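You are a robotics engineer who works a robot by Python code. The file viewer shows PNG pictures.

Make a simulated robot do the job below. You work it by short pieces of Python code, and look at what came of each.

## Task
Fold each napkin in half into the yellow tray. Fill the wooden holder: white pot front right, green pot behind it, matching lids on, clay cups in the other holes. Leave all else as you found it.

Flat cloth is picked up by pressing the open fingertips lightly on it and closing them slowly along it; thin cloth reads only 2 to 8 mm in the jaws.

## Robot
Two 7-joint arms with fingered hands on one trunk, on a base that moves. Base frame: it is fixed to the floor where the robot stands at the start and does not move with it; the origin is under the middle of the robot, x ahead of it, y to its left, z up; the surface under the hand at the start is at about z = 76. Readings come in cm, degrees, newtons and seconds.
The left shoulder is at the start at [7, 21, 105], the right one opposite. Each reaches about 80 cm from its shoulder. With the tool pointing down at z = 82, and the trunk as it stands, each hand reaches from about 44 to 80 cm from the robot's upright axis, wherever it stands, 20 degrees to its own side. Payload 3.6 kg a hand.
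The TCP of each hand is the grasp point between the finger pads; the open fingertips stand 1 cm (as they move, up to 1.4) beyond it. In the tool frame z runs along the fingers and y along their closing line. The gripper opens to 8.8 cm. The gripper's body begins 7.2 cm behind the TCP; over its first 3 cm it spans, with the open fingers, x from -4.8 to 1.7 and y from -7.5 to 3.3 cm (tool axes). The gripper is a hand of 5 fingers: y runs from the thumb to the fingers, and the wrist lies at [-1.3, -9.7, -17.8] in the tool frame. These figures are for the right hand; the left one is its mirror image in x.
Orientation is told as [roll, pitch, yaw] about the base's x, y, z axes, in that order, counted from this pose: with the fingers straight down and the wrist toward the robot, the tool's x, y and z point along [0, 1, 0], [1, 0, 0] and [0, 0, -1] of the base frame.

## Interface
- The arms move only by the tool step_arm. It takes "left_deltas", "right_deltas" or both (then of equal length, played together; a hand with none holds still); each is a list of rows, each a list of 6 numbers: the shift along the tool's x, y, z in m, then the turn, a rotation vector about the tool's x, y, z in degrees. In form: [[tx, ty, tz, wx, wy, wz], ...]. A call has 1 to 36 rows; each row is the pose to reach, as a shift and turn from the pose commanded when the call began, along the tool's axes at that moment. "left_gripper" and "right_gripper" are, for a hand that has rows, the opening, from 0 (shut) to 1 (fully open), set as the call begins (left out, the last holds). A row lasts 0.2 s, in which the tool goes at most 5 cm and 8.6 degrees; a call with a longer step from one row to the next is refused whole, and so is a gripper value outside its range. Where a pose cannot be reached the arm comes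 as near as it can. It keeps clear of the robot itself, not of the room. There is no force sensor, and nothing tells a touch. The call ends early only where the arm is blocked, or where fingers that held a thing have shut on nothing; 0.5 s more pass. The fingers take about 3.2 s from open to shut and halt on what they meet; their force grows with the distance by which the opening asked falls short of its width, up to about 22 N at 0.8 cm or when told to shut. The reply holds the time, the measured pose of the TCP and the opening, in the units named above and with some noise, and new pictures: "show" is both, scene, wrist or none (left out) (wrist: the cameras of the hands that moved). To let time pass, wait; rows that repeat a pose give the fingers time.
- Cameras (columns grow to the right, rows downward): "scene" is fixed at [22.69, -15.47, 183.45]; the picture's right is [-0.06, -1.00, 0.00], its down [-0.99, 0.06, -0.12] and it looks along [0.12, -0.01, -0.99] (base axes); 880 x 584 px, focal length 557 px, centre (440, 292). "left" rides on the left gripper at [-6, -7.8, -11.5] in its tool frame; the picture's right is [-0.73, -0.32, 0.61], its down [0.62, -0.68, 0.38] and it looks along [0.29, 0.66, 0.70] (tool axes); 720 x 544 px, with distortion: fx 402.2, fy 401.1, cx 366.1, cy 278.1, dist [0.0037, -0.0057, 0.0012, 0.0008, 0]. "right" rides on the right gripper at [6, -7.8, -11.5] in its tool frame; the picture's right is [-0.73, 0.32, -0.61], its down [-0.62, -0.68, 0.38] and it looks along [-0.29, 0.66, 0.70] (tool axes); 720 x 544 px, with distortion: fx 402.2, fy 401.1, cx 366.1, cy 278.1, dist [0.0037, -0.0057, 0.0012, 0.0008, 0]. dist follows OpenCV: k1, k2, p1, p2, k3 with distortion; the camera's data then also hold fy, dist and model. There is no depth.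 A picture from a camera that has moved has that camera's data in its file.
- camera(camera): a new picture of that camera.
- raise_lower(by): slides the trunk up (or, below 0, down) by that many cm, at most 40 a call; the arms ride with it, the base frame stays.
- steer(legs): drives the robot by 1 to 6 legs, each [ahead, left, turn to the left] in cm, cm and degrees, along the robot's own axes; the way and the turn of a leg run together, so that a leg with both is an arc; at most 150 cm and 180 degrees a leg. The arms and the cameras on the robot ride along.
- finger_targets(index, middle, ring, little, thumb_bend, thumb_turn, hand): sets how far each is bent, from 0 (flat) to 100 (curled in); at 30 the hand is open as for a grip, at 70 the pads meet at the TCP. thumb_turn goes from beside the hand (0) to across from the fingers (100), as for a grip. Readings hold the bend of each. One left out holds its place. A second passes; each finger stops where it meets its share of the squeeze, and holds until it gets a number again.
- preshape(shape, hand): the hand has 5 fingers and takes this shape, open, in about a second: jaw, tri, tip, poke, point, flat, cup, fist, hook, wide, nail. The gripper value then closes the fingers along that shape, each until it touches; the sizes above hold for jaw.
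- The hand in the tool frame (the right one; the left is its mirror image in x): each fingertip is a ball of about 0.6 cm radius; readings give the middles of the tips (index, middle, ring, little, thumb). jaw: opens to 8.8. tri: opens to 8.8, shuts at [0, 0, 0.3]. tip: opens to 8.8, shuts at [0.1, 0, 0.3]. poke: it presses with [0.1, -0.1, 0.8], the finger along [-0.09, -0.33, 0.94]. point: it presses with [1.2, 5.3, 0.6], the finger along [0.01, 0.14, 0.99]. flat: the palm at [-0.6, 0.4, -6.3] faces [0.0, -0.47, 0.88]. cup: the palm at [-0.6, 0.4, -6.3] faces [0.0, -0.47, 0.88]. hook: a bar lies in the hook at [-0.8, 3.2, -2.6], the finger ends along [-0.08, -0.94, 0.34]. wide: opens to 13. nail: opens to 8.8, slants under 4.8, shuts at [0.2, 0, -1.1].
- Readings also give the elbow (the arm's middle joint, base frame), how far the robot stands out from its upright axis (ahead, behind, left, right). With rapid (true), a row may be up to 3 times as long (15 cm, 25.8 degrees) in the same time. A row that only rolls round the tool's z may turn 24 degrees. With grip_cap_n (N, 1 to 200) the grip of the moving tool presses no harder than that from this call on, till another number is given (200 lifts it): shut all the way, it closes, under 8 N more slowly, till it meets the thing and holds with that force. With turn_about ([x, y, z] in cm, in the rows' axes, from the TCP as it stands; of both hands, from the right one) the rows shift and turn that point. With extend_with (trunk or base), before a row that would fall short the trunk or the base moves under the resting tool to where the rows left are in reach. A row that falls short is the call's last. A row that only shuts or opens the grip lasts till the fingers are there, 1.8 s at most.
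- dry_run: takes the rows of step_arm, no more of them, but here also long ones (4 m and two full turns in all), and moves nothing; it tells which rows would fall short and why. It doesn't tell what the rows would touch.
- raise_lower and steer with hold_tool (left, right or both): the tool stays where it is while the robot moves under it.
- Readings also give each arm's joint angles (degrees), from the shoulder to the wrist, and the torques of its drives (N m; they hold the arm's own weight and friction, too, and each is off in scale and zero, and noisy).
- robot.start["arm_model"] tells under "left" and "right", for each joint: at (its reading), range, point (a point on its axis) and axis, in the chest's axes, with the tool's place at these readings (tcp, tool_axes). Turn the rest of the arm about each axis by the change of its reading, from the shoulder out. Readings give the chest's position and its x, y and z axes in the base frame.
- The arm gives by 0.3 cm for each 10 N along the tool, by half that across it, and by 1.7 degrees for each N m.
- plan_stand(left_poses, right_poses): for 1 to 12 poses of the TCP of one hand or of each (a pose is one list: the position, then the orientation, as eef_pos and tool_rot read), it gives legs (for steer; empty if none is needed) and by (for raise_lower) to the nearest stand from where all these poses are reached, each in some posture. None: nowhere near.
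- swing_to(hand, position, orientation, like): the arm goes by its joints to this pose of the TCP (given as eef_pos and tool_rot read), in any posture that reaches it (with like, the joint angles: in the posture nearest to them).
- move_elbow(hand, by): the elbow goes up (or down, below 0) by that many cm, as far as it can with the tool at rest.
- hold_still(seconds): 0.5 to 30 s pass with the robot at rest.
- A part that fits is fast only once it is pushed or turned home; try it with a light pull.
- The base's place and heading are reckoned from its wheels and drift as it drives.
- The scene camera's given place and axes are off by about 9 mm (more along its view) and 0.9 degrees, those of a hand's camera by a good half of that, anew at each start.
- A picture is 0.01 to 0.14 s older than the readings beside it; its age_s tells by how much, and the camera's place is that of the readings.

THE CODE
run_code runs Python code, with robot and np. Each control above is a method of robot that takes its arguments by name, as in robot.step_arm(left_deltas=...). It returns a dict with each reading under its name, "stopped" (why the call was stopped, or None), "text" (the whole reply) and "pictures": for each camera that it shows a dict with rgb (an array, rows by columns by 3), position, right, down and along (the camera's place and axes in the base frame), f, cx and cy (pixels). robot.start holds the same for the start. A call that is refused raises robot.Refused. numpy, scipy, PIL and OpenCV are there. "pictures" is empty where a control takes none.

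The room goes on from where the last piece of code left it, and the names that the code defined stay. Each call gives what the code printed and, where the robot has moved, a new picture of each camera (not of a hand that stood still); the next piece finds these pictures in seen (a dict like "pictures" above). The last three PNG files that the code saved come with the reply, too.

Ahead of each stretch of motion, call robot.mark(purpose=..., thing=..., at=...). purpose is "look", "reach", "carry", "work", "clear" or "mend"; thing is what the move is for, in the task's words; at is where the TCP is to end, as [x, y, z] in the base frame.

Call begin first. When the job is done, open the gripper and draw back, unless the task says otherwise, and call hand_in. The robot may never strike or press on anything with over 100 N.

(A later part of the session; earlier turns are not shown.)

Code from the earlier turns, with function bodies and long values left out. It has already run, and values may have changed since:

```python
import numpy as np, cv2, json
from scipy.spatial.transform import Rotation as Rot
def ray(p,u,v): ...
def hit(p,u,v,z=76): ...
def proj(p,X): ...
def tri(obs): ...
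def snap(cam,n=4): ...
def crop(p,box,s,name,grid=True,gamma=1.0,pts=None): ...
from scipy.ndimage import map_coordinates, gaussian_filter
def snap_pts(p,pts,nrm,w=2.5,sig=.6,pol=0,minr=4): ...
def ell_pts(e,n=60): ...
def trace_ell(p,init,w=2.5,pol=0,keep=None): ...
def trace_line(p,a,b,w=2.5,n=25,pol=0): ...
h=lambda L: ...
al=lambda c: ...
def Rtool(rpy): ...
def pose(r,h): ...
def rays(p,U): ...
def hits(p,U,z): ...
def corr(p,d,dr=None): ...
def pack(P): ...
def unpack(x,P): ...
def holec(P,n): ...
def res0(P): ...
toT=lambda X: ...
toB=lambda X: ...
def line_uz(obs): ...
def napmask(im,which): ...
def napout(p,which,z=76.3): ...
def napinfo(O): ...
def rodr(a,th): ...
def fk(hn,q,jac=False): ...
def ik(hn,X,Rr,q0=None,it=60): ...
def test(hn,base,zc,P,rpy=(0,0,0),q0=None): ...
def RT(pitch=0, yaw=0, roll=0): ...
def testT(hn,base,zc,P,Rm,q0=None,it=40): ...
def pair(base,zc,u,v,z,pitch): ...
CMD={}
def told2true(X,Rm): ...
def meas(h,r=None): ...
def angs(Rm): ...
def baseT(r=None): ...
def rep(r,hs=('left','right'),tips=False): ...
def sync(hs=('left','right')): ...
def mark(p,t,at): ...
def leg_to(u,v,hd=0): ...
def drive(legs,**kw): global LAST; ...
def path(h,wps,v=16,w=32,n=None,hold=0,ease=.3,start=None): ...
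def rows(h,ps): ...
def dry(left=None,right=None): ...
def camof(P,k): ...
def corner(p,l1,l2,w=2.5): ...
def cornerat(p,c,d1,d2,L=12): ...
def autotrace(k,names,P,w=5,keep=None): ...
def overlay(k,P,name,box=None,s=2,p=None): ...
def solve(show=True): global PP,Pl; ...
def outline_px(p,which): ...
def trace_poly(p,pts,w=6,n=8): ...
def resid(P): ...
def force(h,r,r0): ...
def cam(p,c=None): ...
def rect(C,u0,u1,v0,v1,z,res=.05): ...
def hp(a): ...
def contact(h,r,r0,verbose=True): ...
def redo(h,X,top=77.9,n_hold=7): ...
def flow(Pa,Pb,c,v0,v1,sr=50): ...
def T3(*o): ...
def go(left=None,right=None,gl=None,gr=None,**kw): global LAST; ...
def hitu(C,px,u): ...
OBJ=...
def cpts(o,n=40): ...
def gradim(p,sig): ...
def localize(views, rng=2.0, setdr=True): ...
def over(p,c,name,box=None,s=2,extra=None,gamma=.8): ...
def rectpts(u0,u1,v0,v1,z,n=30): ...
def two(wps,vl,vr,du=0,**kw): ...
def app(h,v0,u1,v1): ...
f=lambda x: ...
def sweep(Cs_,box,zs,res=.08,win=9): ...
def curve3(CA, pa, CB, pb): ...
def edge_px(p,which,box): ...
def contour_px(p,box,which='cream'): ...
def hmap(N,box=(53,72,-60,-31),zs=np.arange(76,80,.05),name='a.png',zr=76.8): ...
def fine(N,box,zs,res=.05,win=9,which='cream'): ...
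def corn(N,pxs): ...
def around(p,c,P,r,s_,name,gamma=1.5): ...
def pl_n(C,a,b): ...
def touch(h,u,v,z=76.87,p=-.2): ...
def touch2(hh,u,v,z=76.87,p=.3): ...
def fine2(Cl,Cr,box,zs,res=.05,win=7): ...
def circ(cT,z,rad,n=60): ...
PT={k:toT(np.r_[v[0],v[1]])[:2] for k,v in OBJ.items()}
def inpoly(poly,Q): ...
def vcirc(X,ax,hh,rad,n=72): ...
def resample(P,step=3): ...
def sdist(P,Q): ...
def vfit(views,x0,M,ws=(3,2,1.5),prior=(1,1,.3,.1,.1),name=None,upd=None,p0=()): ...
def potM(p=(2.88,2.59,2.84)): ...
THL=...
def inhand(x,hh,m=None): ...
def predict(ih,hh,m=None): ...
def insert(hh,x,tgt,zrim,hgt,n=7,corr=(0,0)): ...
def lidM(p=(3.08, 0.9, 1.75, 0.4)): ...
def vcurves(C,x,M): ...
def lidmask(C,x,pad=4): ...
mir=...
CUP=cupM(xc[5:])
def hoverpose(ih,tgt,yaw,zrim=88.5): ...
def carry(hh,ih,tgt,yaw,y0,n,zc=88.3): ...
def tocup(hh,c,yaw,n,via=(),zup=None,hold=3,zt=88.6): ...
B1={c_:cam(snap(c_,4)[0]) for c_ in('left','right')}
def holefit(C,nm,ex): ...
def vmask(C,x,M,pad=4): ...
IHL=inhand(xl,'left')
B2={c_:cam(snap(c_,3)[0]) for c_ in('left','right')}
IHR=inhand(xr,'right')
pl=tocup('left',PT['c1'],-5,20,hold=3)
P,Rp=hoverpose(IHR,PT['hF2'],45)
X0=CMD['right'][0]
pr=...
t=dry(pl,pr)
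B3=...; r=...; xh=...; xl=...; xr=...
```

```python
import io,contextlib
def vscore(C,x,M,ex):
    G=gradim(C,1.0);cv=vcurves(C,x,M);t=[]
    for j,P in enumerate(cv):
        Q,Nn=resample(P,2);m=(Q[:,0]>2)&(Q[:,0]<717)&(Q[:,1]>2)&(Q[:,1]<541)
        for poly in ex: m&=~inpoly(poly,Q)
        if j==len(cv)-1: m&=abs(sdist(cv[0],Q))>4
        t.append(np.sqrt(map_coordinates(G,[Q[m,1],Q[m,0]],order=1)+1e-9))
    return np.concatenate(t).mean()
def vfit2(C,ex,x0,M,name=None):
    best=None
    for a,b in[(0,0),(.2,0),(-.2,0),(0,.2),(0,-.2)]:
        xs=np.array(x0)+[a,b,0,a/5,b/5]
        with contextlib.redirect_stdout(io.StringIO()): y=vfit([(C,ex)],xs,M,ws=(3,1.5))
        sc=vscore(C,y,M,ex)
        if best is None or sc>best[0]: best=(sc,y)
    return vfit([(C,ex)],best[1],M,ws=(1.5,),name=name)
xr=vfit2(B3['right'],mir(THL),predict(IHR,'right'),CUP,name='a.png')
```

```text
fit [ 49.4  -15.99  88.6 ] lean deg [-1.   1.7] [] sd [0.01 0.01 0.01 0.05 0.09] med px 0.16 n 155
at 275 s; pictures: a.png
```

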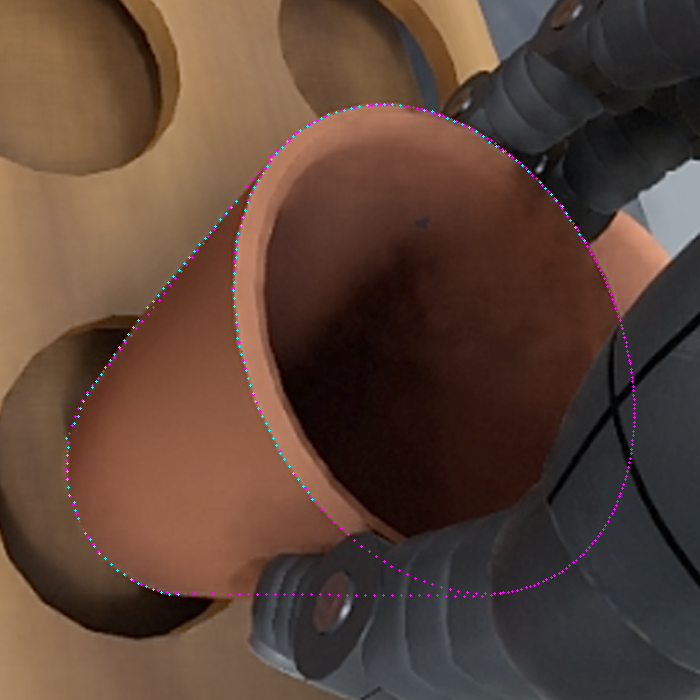

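```python
def insert2(hh,x,tgt,zrim,n=7):
    X,Rm=meas(hh);ax=np.array([x[3],x[4],1.]);ax/=np.linalg.norm(ax);Rd=Rot.from_rotvec(np.cross(ax,[0,0,1.])).as_matrix()
    newpt=X+Rd@(x[:3]-X);d=np.r_[np.array(tgt)-newpt[:2],zrim-newpt[2]];Rc=Rd@CMD[hh][1];P=np.r_[CMD[hh][0][:2],X[2]]+d
    return path(hh,[((P[0],P[1],CMD[hh][0][2]-.8),Rc),(P,Rc)],n=n,ease=.3)
IHR=inhand(xr,'right')
pr=insert2('right',xr,xh[:2],84.33,n=8)
r=go([CMD['left']]*8,pr,gl=0,grip_cap_n=10,show='both');rep(r,tips=True)
B4={c_:cam(snap(c_,3)[0]) for c_ in('left','right')}
x2=vfit([(B4['right'],mir(THL))],predict(IHR,'right'),CUP,name='a.png',prior=(1,1,.3,.02,.02));print('pred',predict(IHR,'right'))
xl=vfit2(B4['left'],THL,xl[:5],CUP,name='b.png');IHL=inhand(xl,'left');print(IHL)
```

```text
t 277.6 stopped None base [-8.28 -9.11 -5.99] chest z 105.19
  left [57.42 19.35 82.03] p/y/r [ 0.1  -4.99 -0.  ] w 4.64 q [107.0, 56.0, -124.0, 87.0, 76.0, -39.0, 41.0] tq [14.66, -2.44, 6.08, -1.13, -0.13, 0.39, 0.05]
     off cmd [ 0.07 -0.07  0.03]
     tips [[-0.65, 2.82, 0.35], [0.69, 2.84, 0.28], [2.12, -0.57, -5.07], [3.05, -0.57, -5.64], [-0.04, -3.11, 0.32]] [49.0, 49.0, 99.0, 100.0, 49.0, 100.0]
  right [ 49.87 -16.21  83.06] p/y/r [ 0.4  45.01  1.7 ] w 4.45 q [101.0, 26.0, -114.0, 88.0, 95.0, -35.0, 12.0] tq [15.49, -0.4, 6.55, -1.34, 0.05, 0.6, 0.03]
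     off cmd [ 0.   -0.11  0.  ]
     tips [[0.81, 2.76, 0.23], [-0.66, 2.63, 0.31], [-2.23, -0.36, -5.57], [-3.13, -0.51, -5.88], [0.04, -3.07, 0.35]] [50.0, 52.0, 100.0, 100.0, 49.0, 100.0]
  !! ["left joints allow a turn about the tool's z of: [80.0, -90.0]", "right joints allow a turn about the tool's z of: [120.0, -60.0]"]
fit [ 49.61 -15.98  84.33] lean deg [-0.1 -0.1] [] sd [0.02 0.01 0.02 0.11 0.1 ] med px 0.19 n 120
pred [ 49.64 -15.98  84.33   0.     0.  ]
fit [57.57 19.46 83.27] lean deg [ 0.9 -0.5] [] sd [0.01 0.   0.01 0.06 0.08] med px 0.12 n 149
(array([ 0.12,  0.14, -1.24]), array([-0.01,  0.02, -1.  ]))
at 278 s; pictures: scene, right, left, a.png, b.png
```

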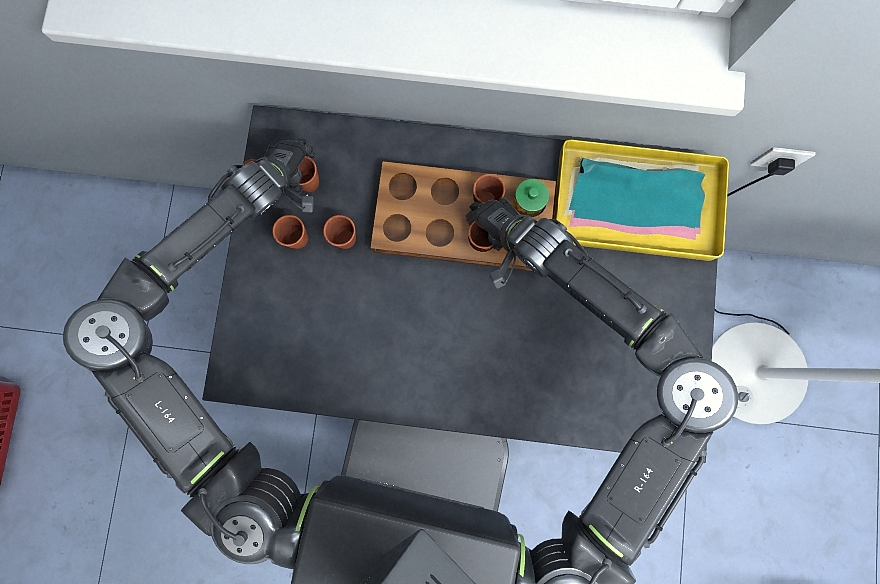

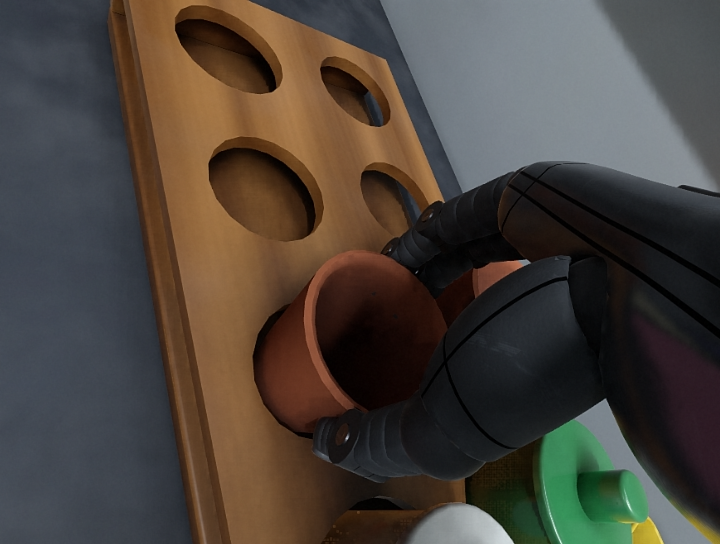

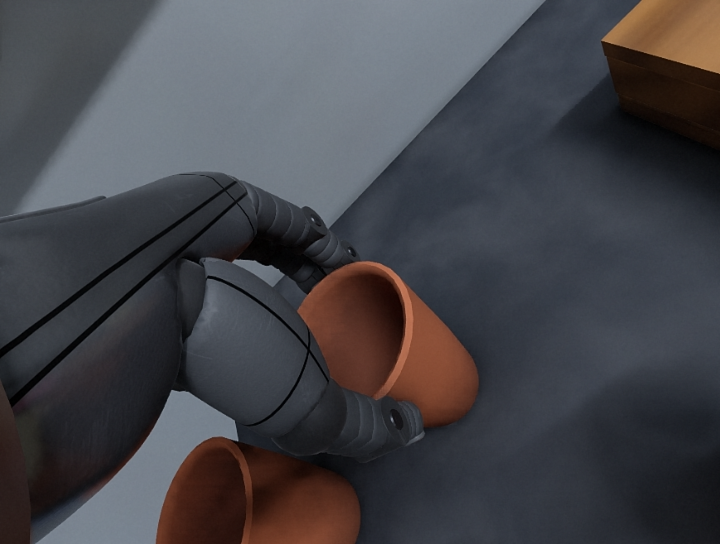

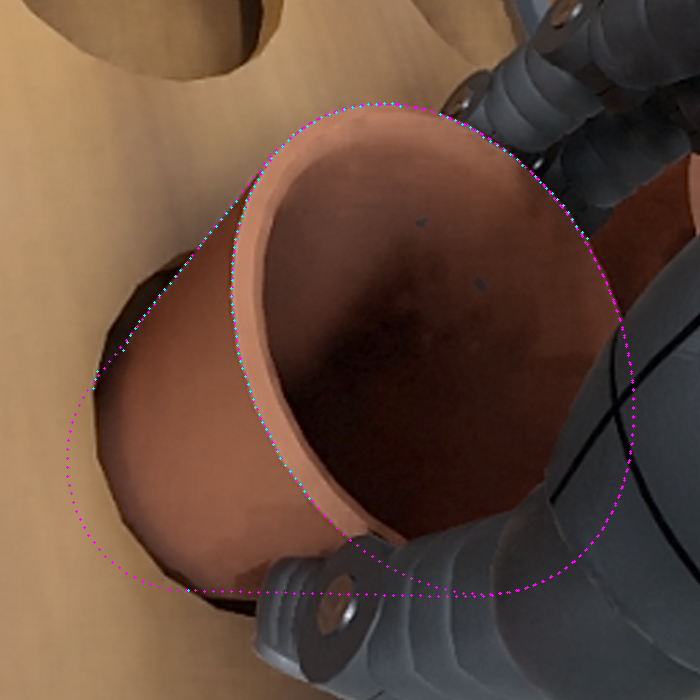

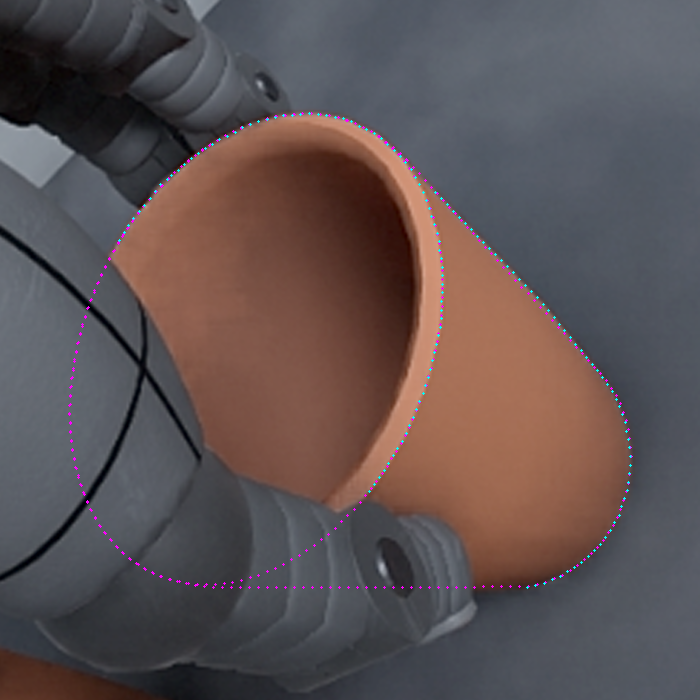

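```python
X0=CMD['right'][0]+[0,0,-.05];R0_=CMD['right'][1]
pr=[(X0,R0_)]*4+path('right',[((X0[0],X0[1],86.5),R0_),((47.5,-18.5,90),RT(0,43)),((38,-36,95),RT(5,25))],n=14,ease=.3,start=(X0,R0_))
pl=[CMD['left']]*3+carry('left',IHL,PT['hB1'],-20,-5,18)
pr+=[pr[-1]]*3
t=dry(pl,pr);print(t[:200])
if t.startswith('every'):
    mark('carry','clay cup',(*PT['hB1'],83.2))
    r=go(pl,pr,gr=.8,show='both');rep(r,tips=True)
    B5={c_:cam(snap(c_,4)[0]) for c_ in('left','right')}
    xl=vfit2(B5['left'],THL,predict(IHL,'left'),CUP,name='a.png');print('pred',predict(IHL,'left'),'hole',PT['hB1'])
    xh=holefit(B5['left'],'hB1',THL+[vmask(B5['left'],xl,CUP)])
```

```text
every row is in reach
left fingertips at the last pose, as now bent (base frame): [[56.9, -20.9, 87.0], [57.7, -19.7, 87.0], [55.3, -16.6, 92.3], [55.8, -15.8, 92.8], [52.1, -17.3, 86.9]]
right finger
t 284.3 stopped None base [-8.28 -9.11 -5.99] chest z 105.19
  left [57.72 -7.92 87.26] p/y/r [  0.9  -19.89  -0.3 ] w 4.54 q [106.0, 25.0, -116.0, 82.0, 78.0, -46.0, 52.0] tq [17.72, 0.73, 6.16, -1.34, -0.23, 0.29, 0.01]
     off cmd [ 0.07 -0.07  0.  ]
     tips [[-0.65, 2.82, 0.35], [0.75, 2.96, 0.3], [2.15, -0.37, -5.38], [3.12, -0.48, -5.92], [-0.09, -3.02, 0.16]] [50.0, 49.0, 100.0, 100.0, 50.0, 99.0]
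  right [ 38.   -36.06  94.99] p/y/r [ 5.   24.81  0.1 ] w 7.05 q [126.0, 71.0, -117.0, 124.0, 86.0, -51.0, 26.0] tq [8.89, -4.86, 6.59, -1.11, -0.22, 0.43, 0.05]
     off cmd [-0.   -0.06 -0.01]
     tips [[0.82, 3.99, 0.32], [-0.73, 4.07, 0.3], [-2.09, -0.62, -4.73], [-3.04, -0.75, -5.22], [0.06, -4.19, 0.36]] [39.0, 38.0, 95.0, 96.0, 38.0, 99.0]
  !! ["left joints allow a turn about the tool's z of: [80.0, -80.0]", "right joints allow a turn about the tool's z of: [120.0, -90.0]"]
fit [57.86 -7.82 88.51] lean deg [0.9 1.5] [] sd [0.01 0.   0.01 0.06 0.08] med px 0.12 n 150
pred [57.88 -7.84 88.5   0.   -0.  ] hole [57.81 -7.76]
fit [57.8  -7.78 80.17] lean deg [-0. -0.] [] sd [0.   0.01 0.   0.03 0.03] med px 0.11 n 63
at 284 s; pictures: scene, right, left, a.png
```

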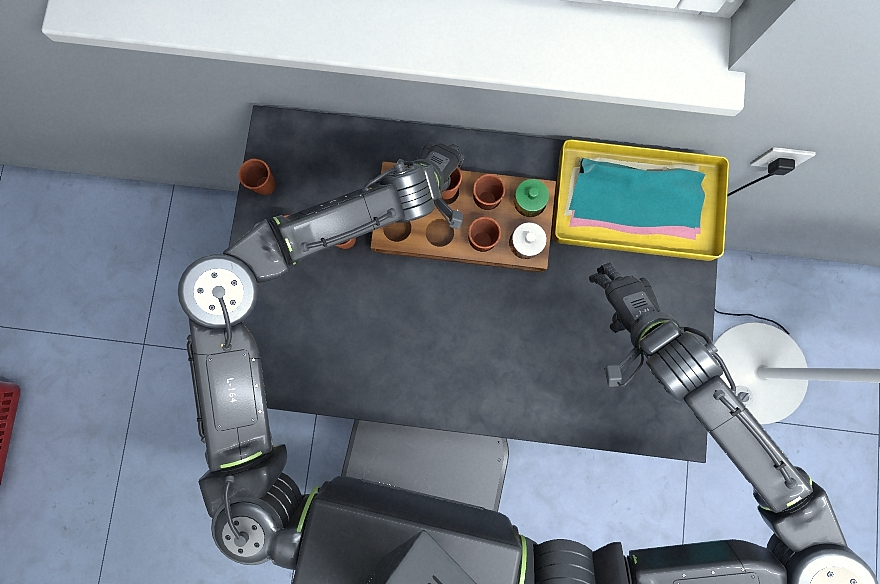

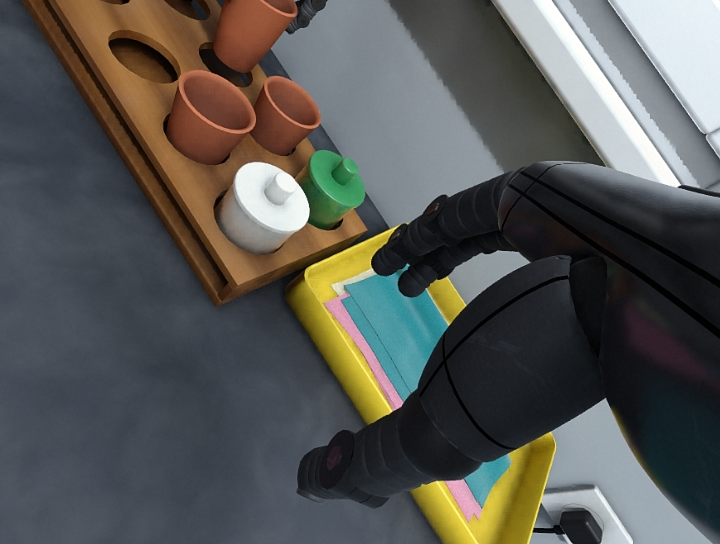

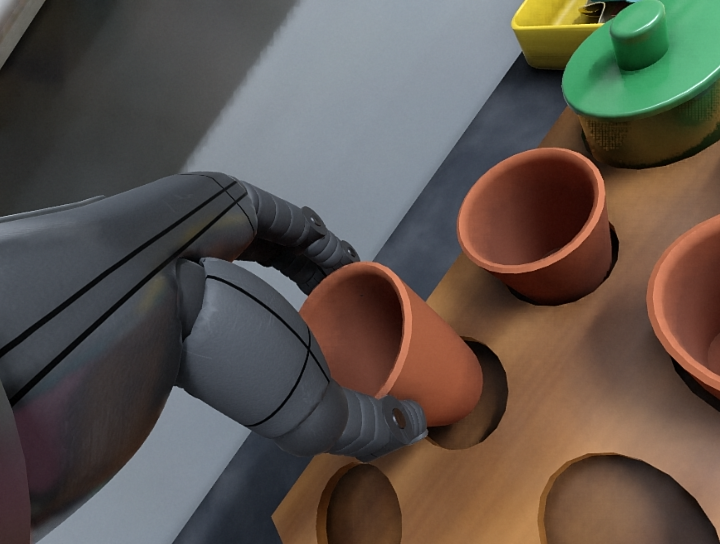

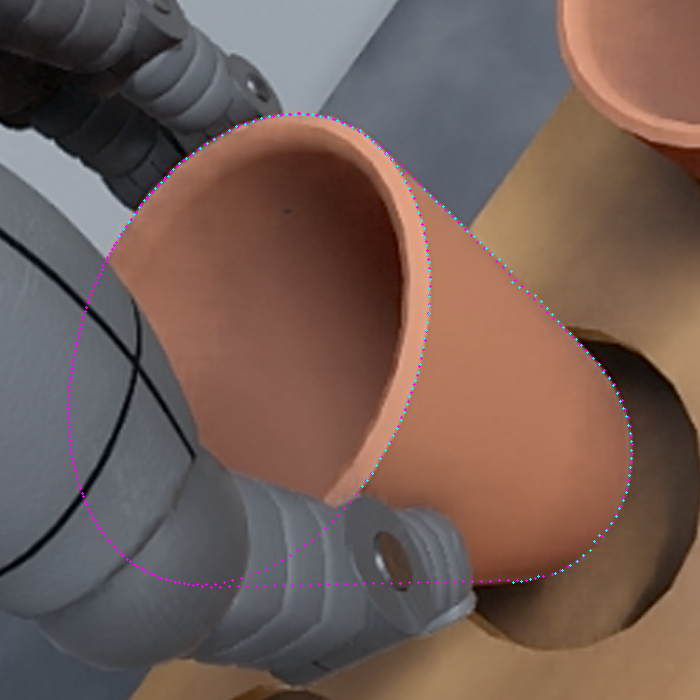

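```python
def seat(hole):
    global IHL
    IHL=inhand(xl,'left')
    r=go(insert2('left',xl,xh[:2],84.28,n=8));rep(r,hs=('left',))
    C=cam(snap('left',3)[0]);y=vfit([(C,THL)],predict(IHL,'left'),CUP,name='c.png',prior=(1,1,.3,.02,.02))
    ok=abs(y[2]-84.35)<.2 and np.linalg.norm(y[:2]-PT[hole])<.45 and not r['stopped'];print('seated',ok);return ok
def reach(cup,yaw,n,**kw):
    global xl,BB
    pl=tocup('left',PT[cup],yaw,n,hold=4,**kw);t=dry(pl,None);print(t[:60])
    if not t.startswith('every'): return False
    mark('reach','clay cup',(*PT[cup],82))
    r=go(pl,gl=.84,show='both');rep(r,hs=('left',))
    BB=cam(snap('left',3)[0]);xl=vfit([(BB,THL)],[*PT[cup],83.17,0,0],CUP,name='b.png');return True
if seat('hB1'): reach('c0',0,20)
```

```text
t 286.4 stopped None base [-8.28 -9.11 -5.99] chest z 105.14
  left [57.66 -7.85 83.1 ] p/y/r [  1.5  -19.89   1.6 ] w 4.52 q [103.0, 24.0, -119.0, 82.0, 71.0, -43.0, 58.0] tq [16.76, -0.32, 5.25, -1.28, -0.13, 0.29, 0.01]
     off cmd [ 0.04 -0.08  0.08]
  !! ["left joints allow a turn about the tool's z of: [80.0, -80.0]"]
fit [57.98 -7.71 84.22] lean deg [-0.9  0.5] [] sd [0.04 0.   0.04 0.18 0.12] med px 0.17 n 112
seated True
every row is in reach
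left fingertips at the last pose, as n
t 292.4 stopped None base [-8.28 -9.11 -5.99] chest z 105.25
  left [55.88 27.95 82.03] p/y/r [-0.    0.01  0.1 ] w 7.37 q [106.0, 66.0, -122.0, 84.0, 79.0, -40.0, 32.0] tq [12.11, -2.26, 6.29, -0.72, -0.07, 0.33, 0.02]
     off cmd [ 0.06 -0.13  0.03]
  !! ["left joints allow a turn about the tool's z of: [70.0, -100.0]"]
fit [55.84 28.12 83.16] lean deg [-0.1  0.1] [] sd [0.01 0.   0.01 0.07 0.07] med px 0.12 n 145
at 292 s; pictures: scene, left, c.png, b.png
```

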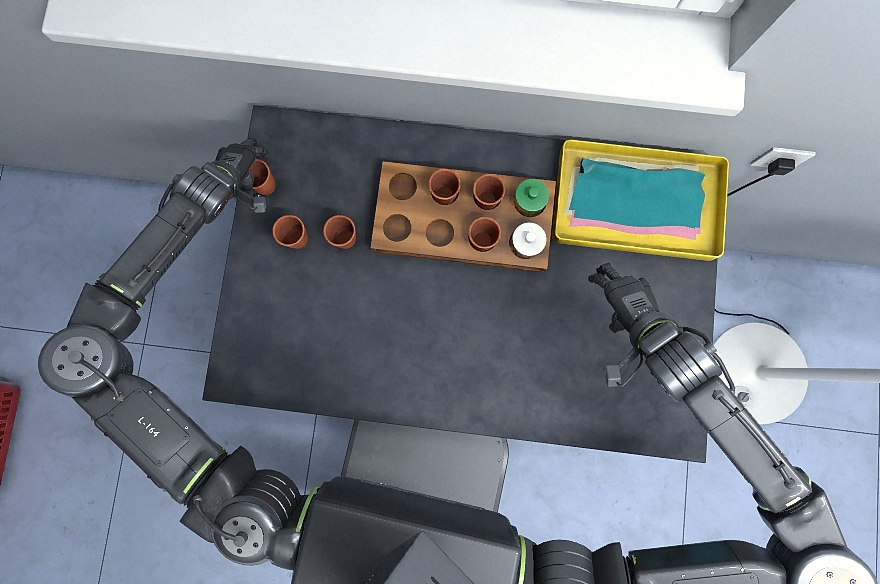

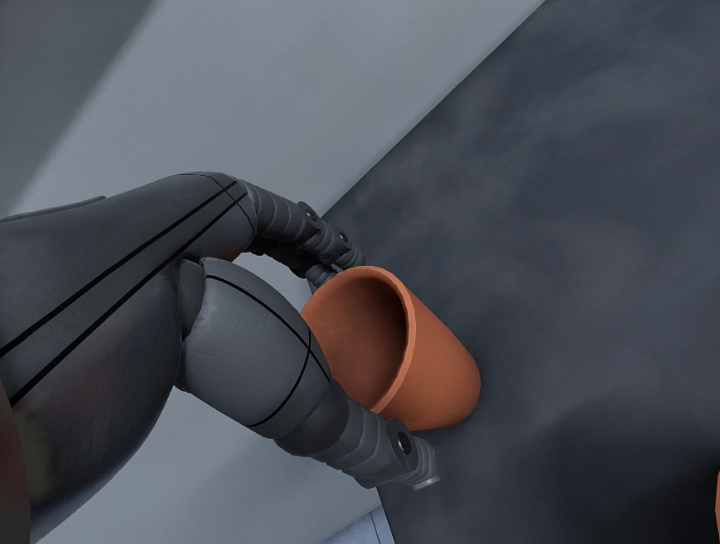

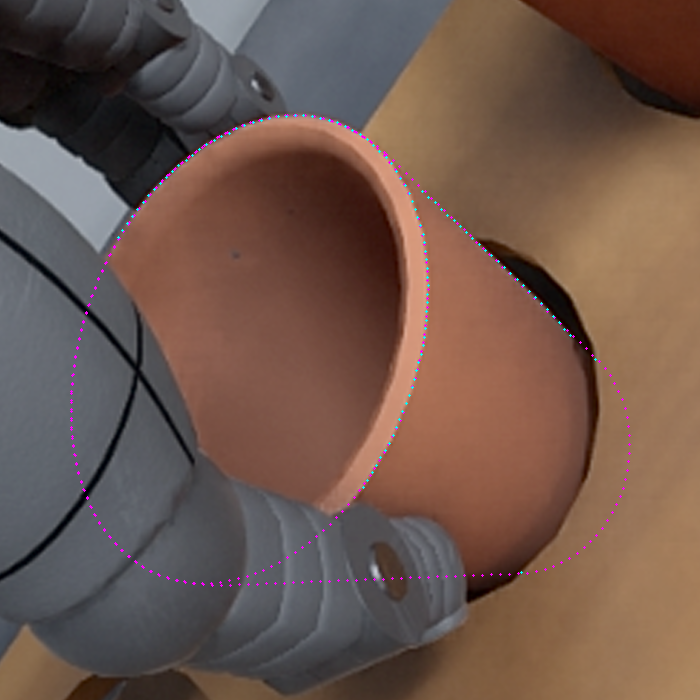

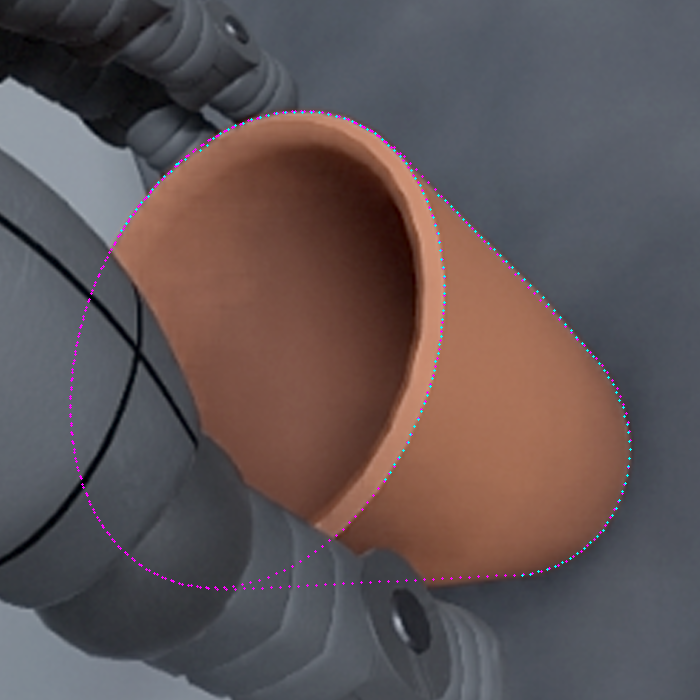

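```python
def fetch(hole,yaw,y0,n,pathf=None):
    global xl,xh,IHL
    r=go([CMD['left']]*2,gl=0,grip_cap_n=10);rep(r,hs=('left',))
    if not 4<r['left_grip_width']<5.6: return False
    C=cam(snap('left',3)[0]);xl=vfit2(C,THL,xl[:5],CUP);IHL=inhand(xl,'left')
    pl=pathf() if pathf else carry('left',IHL,PT[hole],yaw,y0,n);t=dry(pl,None);print(t[:60])
    if not t.startswith('every'): return False
    mark('carry','clay cup',(*PT[hole],83.2))
    r=go(pl,show='both');rep(r,hs=('left',))
    C=cam(snap('left',4)[0]);xl=vfit2(C,THL,predict(IHL,'left'),CUP,name='a.png');print('pred',predict(IHL,'left'),'hole',PT[hole])
    xh=holefit(C,hole,THL+[vmask(C,xl,CUP)]);return True
fetch('hB0',-15,0,18)
```

```text
t 294.6 stopped None base [-8.28 -9.11 -5.99] chest z 105.25
  left [55.88 28.   82.01] p/y/r [-0.    0.01  0.1 ] w 4.65 q [106.0, 66.0, -122.0, 84.0, 79.0, -40.0, 32.0] tq [12.76, -2.38, 6.43, -0.71, -0.17, 0.44, 0.04]
     off cmd [ 0.06 -0.08  0.01]
  !! ["left joints allow a turn about the tool's z of: [70.0, -100.0]"]
fit [56.08 28.15 83.2 ] lean deg [0.8 0.2] [] sd [0.01 0.   0.01 0.07 0.08] med px 0.18 n 149
every row is in reach
left fingertips at the last pose, as n
t 299.0 stopped None base [-8.28 -9.11 -5.99] chest z 105.11
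  left [57.64  0.17 87.35] p/y/r [  0.8  -14.79   0.4 ] w 4.64 q [107.0, 37.0, -116.0, 88.0, 74.0, -48.0, 52.0] tq [16.31, -0.46, 6.29, -1.23, -0.28, 0.32, 0.05]
     off cmd [ 0.08 -0.16  0.05]
  !! ["left joints allow a turn about the tool's z of: [80.0, -80.0]"]
fit [57.91  0.3  88.57] lean deg [0.3 0.4] [] sd [0.01 0.   0.01 0.06 0.08] med px 0.19 n 147
pred [57.86  0.27 88.55 -0.   -0.  ] hole [57.78  0.43]
fit [57.78  0.41 80.17] lean deg [-0.  0.] [] sd [0.   0.01 0.   0.03 0.03] med px 0.19 n 64
at 299 s; pictures: scene, left, a.png
```

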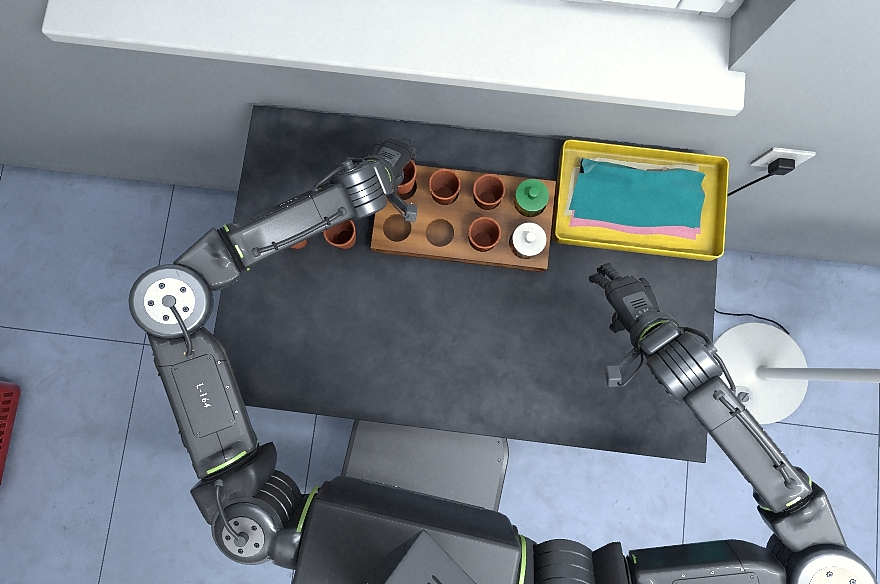

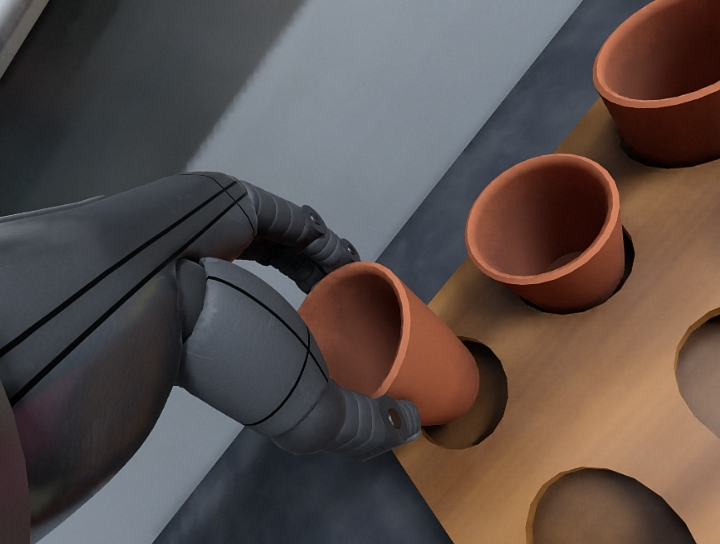

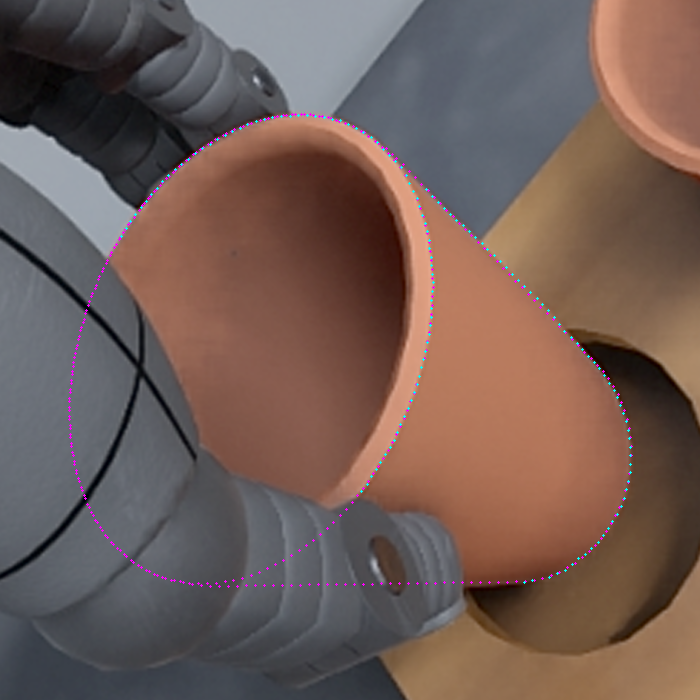

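```python
if seat('hB0'): reach('c4',-25,15)
```

```text
t 300.9 stopped None base [-8.28 -9.11 -5.99] chest z 105.11
  left [57.46  0.38 83.16] p/y/r [  0.9  -15.09   0.9 ] w 4.64 q [103.0, 37.0, -117.0, 88.0, 68.0, -45.0, 56.0] tq [15.64, -0.48, 6.19, -1.0, -0.36, 0.33, 0.09]
     off cmd [ 0.02 -0.07  0.1 ]
  !! ["left joints allow a turn about the tool's z of: [80.0, -90.0]"]
fit [57.73  0.52 84.36] lean deg [0.  0.4] [] sd [0.07 0.01 0.07 0.33 0.14] med px 0.18 n 113
seated True
every row is in reach
left fingertips at the last pose, as n
t 305.2 stopped None base [-8.28 -9.11 -5.99] chest z 105.19
  left [47.02 10.54 82.07] p/y/r [ -0.   -24.89   0.2 ] w 7.54 q [108.0, 64.0, -122.0, 113.0, 66.0, -41.0, 41.0] tq [10.86, -2.4, 6.08, -0.05, -0.27, 0.4, 0.09]
     off cmd [-0.   -0.05  0.07]
  !! ["left joints allow a turn about the tool's z of: [100.0, -110.0]"]
fit [47.01 10.56 83.19] lean deg [-0.1 -0. ] [] sd [0.01 0.   0.01 0.05 0.08] med px 0.19 n 147
at 305 s; pictures: scene, left, c.png, b.png
```

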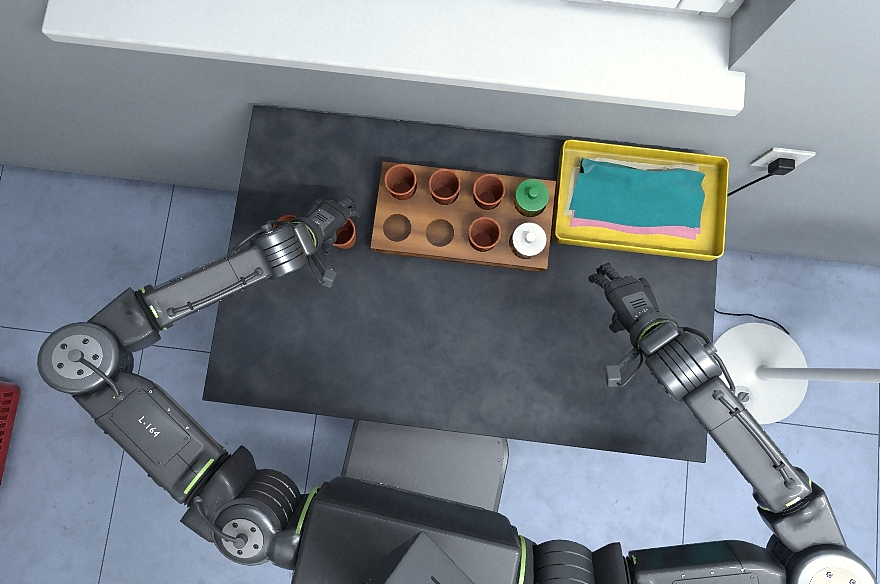

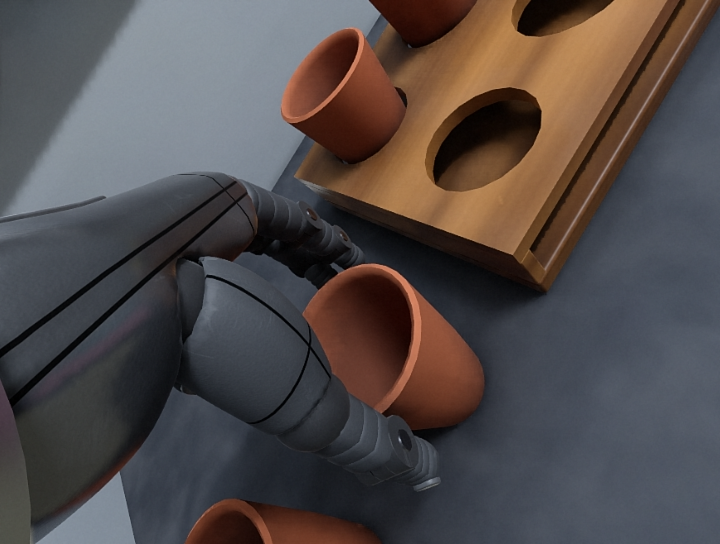

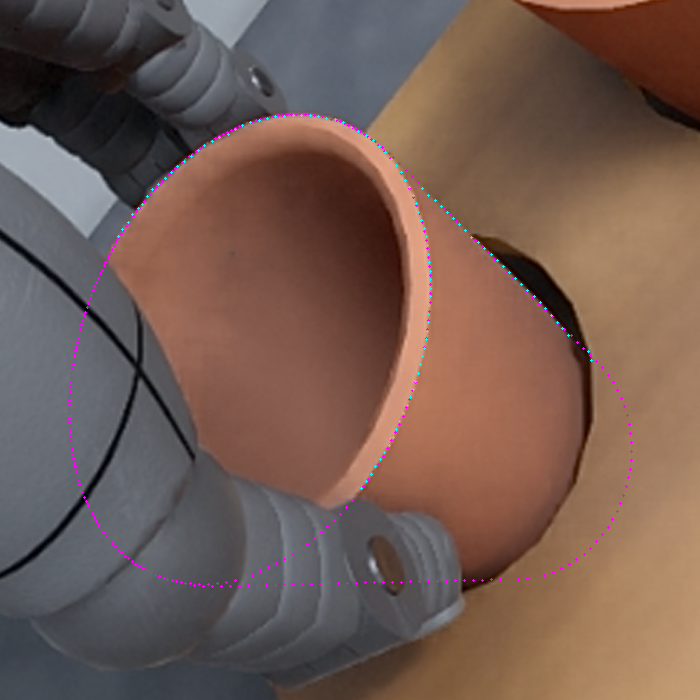

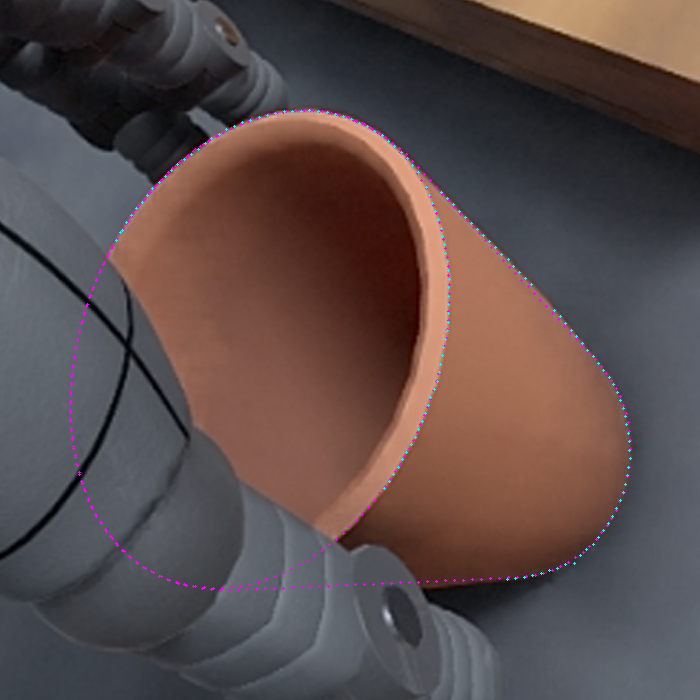

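```python
fetch('hF1',-45,-25,15)
```

```text
t 307.5 stopped None base [-8.28 -9.11 -5.99] chest z 105.19
  left [47.02 10.54 82.03] p/y/r [ -0.   -24.89   0.2 ] w 4.62 q [108.0, 64.0, -122.0, 113.0, 66.0, -41.0, 41.0] tq [11.76, -1.99, 6.43, 0.01, -0.21, 0.38, 0.05]
     off cmd [-0.   -0.05  0.03]
  !! ["left joints allow a turn about the tool's z of: [100.0, -110.0]"]
fit [47.   10.49 83.2 ] lean deg [-0.1 -0.7] [] sd [0.01 0.   0.02 0.06 0.08] med px 0.2 n 146
every row is in reach
left fingertips at the last pose, as n
t 310.9 stopped None base [-8.28 -9.11 -5.99] chest z 105.24
  left [49.66 -7.83 87.34] p/y/r [  0.2  -44.99  -0.6 ] w 4.62 q [107.0, 36.0, -113.0, 99.0, 86.0, -41.0, 28.0] tq [14.98, -0.6, 6.49, -1.13, -0.19, 0.52, 0.08]
     off cmd [ 0.01 -0.06  0.01]
  !! ["left joints allow a turn about the tool's z of: [80.0, -120.0]"]
fit [49.67 -7.83 88.52] lean deg [0.6 0.4] [] sd [0.01 0.01 0.01 0.05 0.09] med px 0.12 n 148
pred [49.63 -7.86 88.51  0.    0.  ] hole [49.62 -7.8 ]
fit [49.63 -7.9  80.17] lean deg [-0.  0.] [] sd [0.01 0.01 0.   0.03 0.03] med px 0.2 n 67
at 311 s; pictures: scene, left, a.png
```

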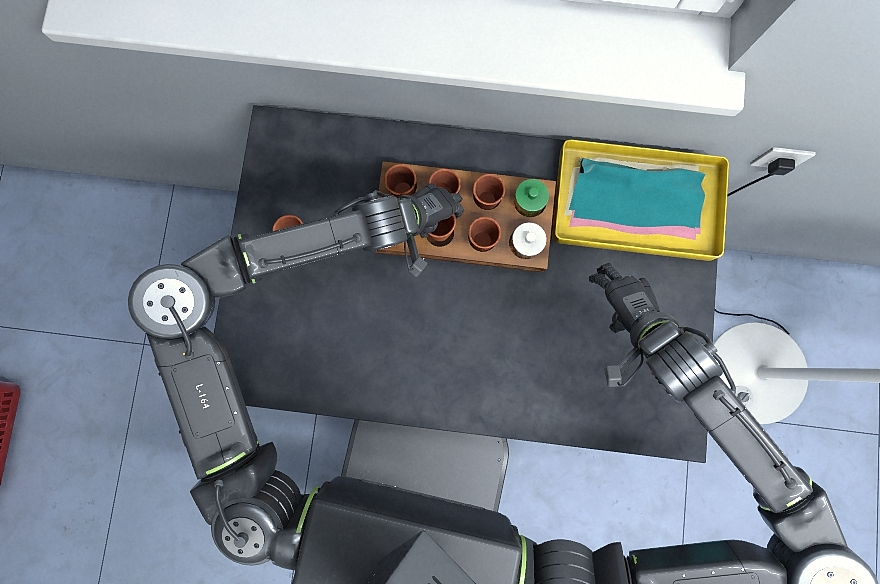

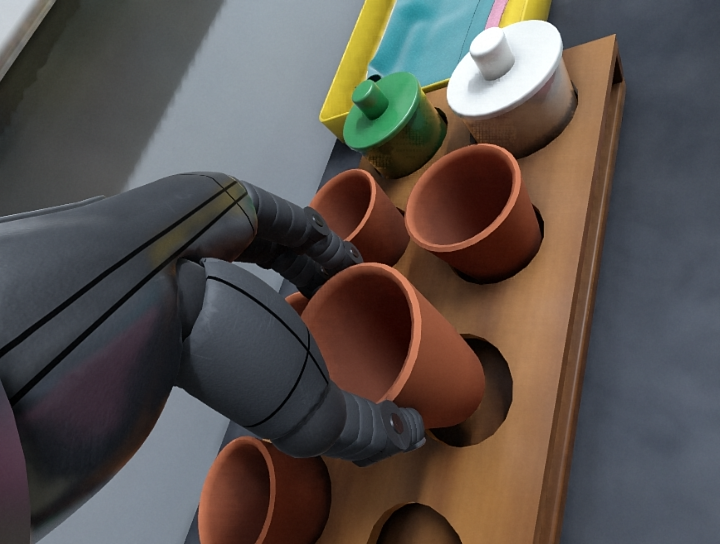

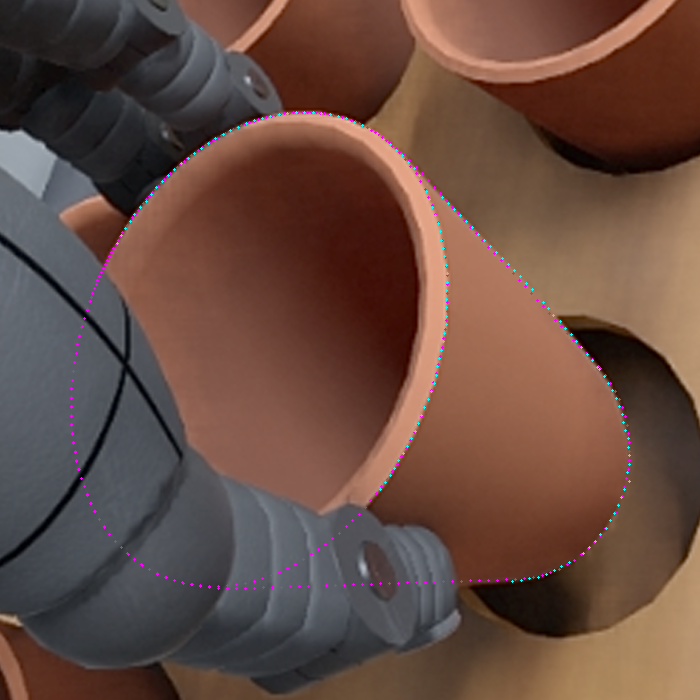

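```python
if seat('hF1'): reach('c3',-25,18)
```

```text
t 312.8 stopped None base [-8.28 -9.11 -5.99] chest z 105.24
  left [49.61 -7.96 83.19] p/y/r [  0.2  -44.99   0.2 ] w 4.62 q [103.0, 35.0, -115.0, 98.0, 78.0, -38.0, 32.0] tq [14.26, 0.3, 5.89, -0.12, -0.16, 0.38, 0.07]
     off cmd [-0.01 -0.13  0.09]
  !! ["left joints allow a turn about the tool's z of: [80.0, -120.0]"]
fit [49.63 -7.95 84.35] lean deg [0.2 0.5] [] sd [0.02 0.01 0.02 0.12 0.1 ] med px 0.17 n 117
seated True
every row is in reach
left fingertips at the last pose, as n
t 318.3 stopped None base [-8.28 -9.11 -5.99] chest z 105.18
  left [45.95 19.82 82.03] p/y/r [ -0.1  -24.99   0.2 ] w 7.58 q [110.0, 78.0, -122.0, 110.0, 79.0, -41.0, 17.0] tq [8.81, -3.42, 6.41, 0.64, -0.16, 0.36, 0.09]
     off cmd [ 0.04 -0.11  0.03]
  !! ["left joints allow a turn about the tool's z of: [90.0, -100.0]"]
fit [45.86 19.89 83.2 ] lean deg [-0.  0.] [] sd [0.01 0.   0.01 0.06 0.08] med px 0.2 n 147
at 318 s; pictures: scene, left, c.png, b.png
```

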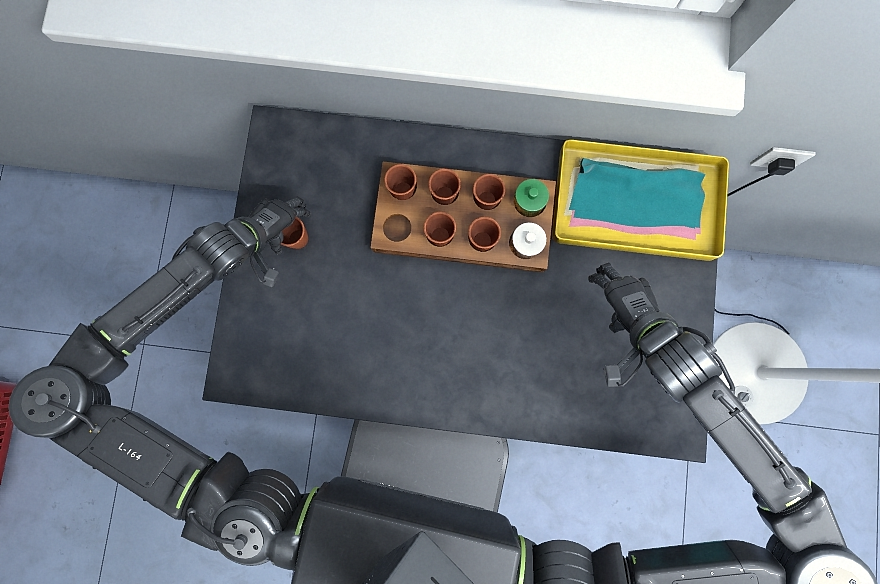

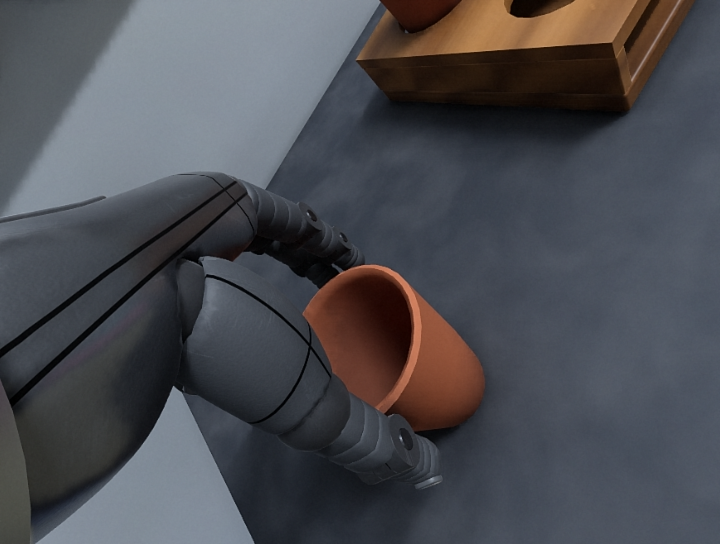

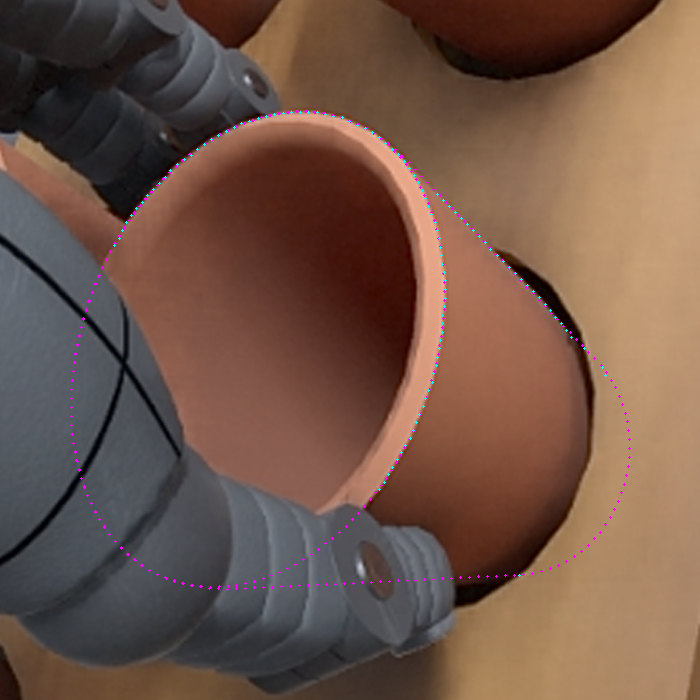

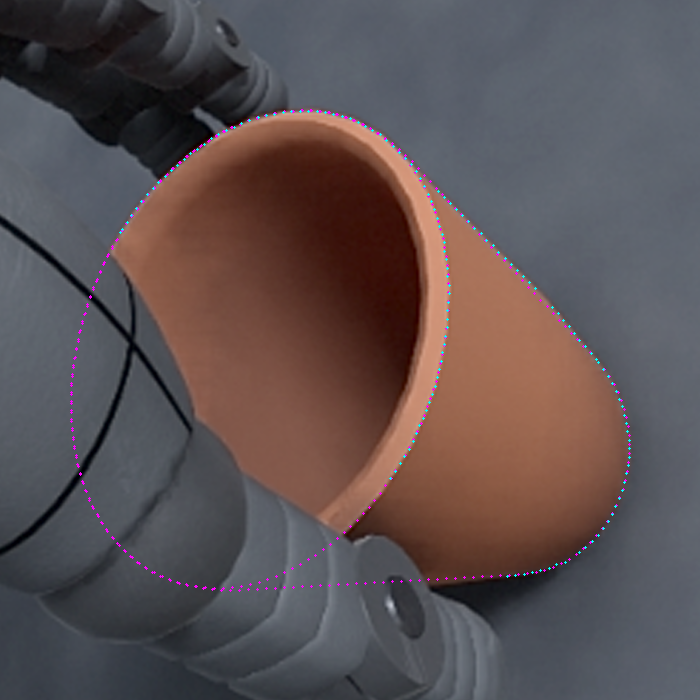

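```python
fetch('hF0',-45,-25,15)
```

```text
t 320.7 stopped None base [-8.28 -9.11 -5.99] chest z 105.18
  left [45.95 19.81 82.01] p/y/r [ -0.1  -24.99   0.2 ] w 4.64 q [110.0, 78.0, -122.0, 110.0, 79.0, -41.0, 17.0] tq [9.62, -3.09, 6.71, 0.36, -0.08, 0.48, 0.05]
     off cmd [ 0.04 -0.12  0.01]
  !! ["left joints allow a turn about the tool's z of: [90.0, -100.0]"]
fit [45.91 19.89 83.24] lean deg [ 0.3 -0.4] [] sd [0.01 0.   0.01 0.06 0.09] med px 0.2 n 148
every row is in reach
left fingertips at the last pose, as n
t 324.1 stopped None base [-8.28 -9.11 -5.99] chest z 105.17
  left [49.64  0.16 87.31] p/y/r [  0.4  -44.89   0.2 ] w 4.6 q [109.0, 49.0, -115.0, 103.0, 90.0, -40.0, 16.0] tq [13.79, -1.61, 6.81, -0.98, -0.16, 0.54, 0.09]
     off cmd [ 0.04 -0.14  0.04]
  !! ["left joints allow a turn about the tool's z of: [70.0, -120.0]"]
fit [49.68  0.27 88.55] lean deg [1.2 1.1] [] sd [0.01 0.01 0.01 0.05 0.08] med px 0.2 n 149
pred [49.62  0.26 88.54 -0.   -0.  ] hole [49.59  0.4 ]
fit [49.59  0.3  80.17] lean deg [-0.  0.] [] sd [0.   0.01 0.   0.03 0.03] med px 0.2 n 67
at 324 s; pictures: scene, left, a.png
```

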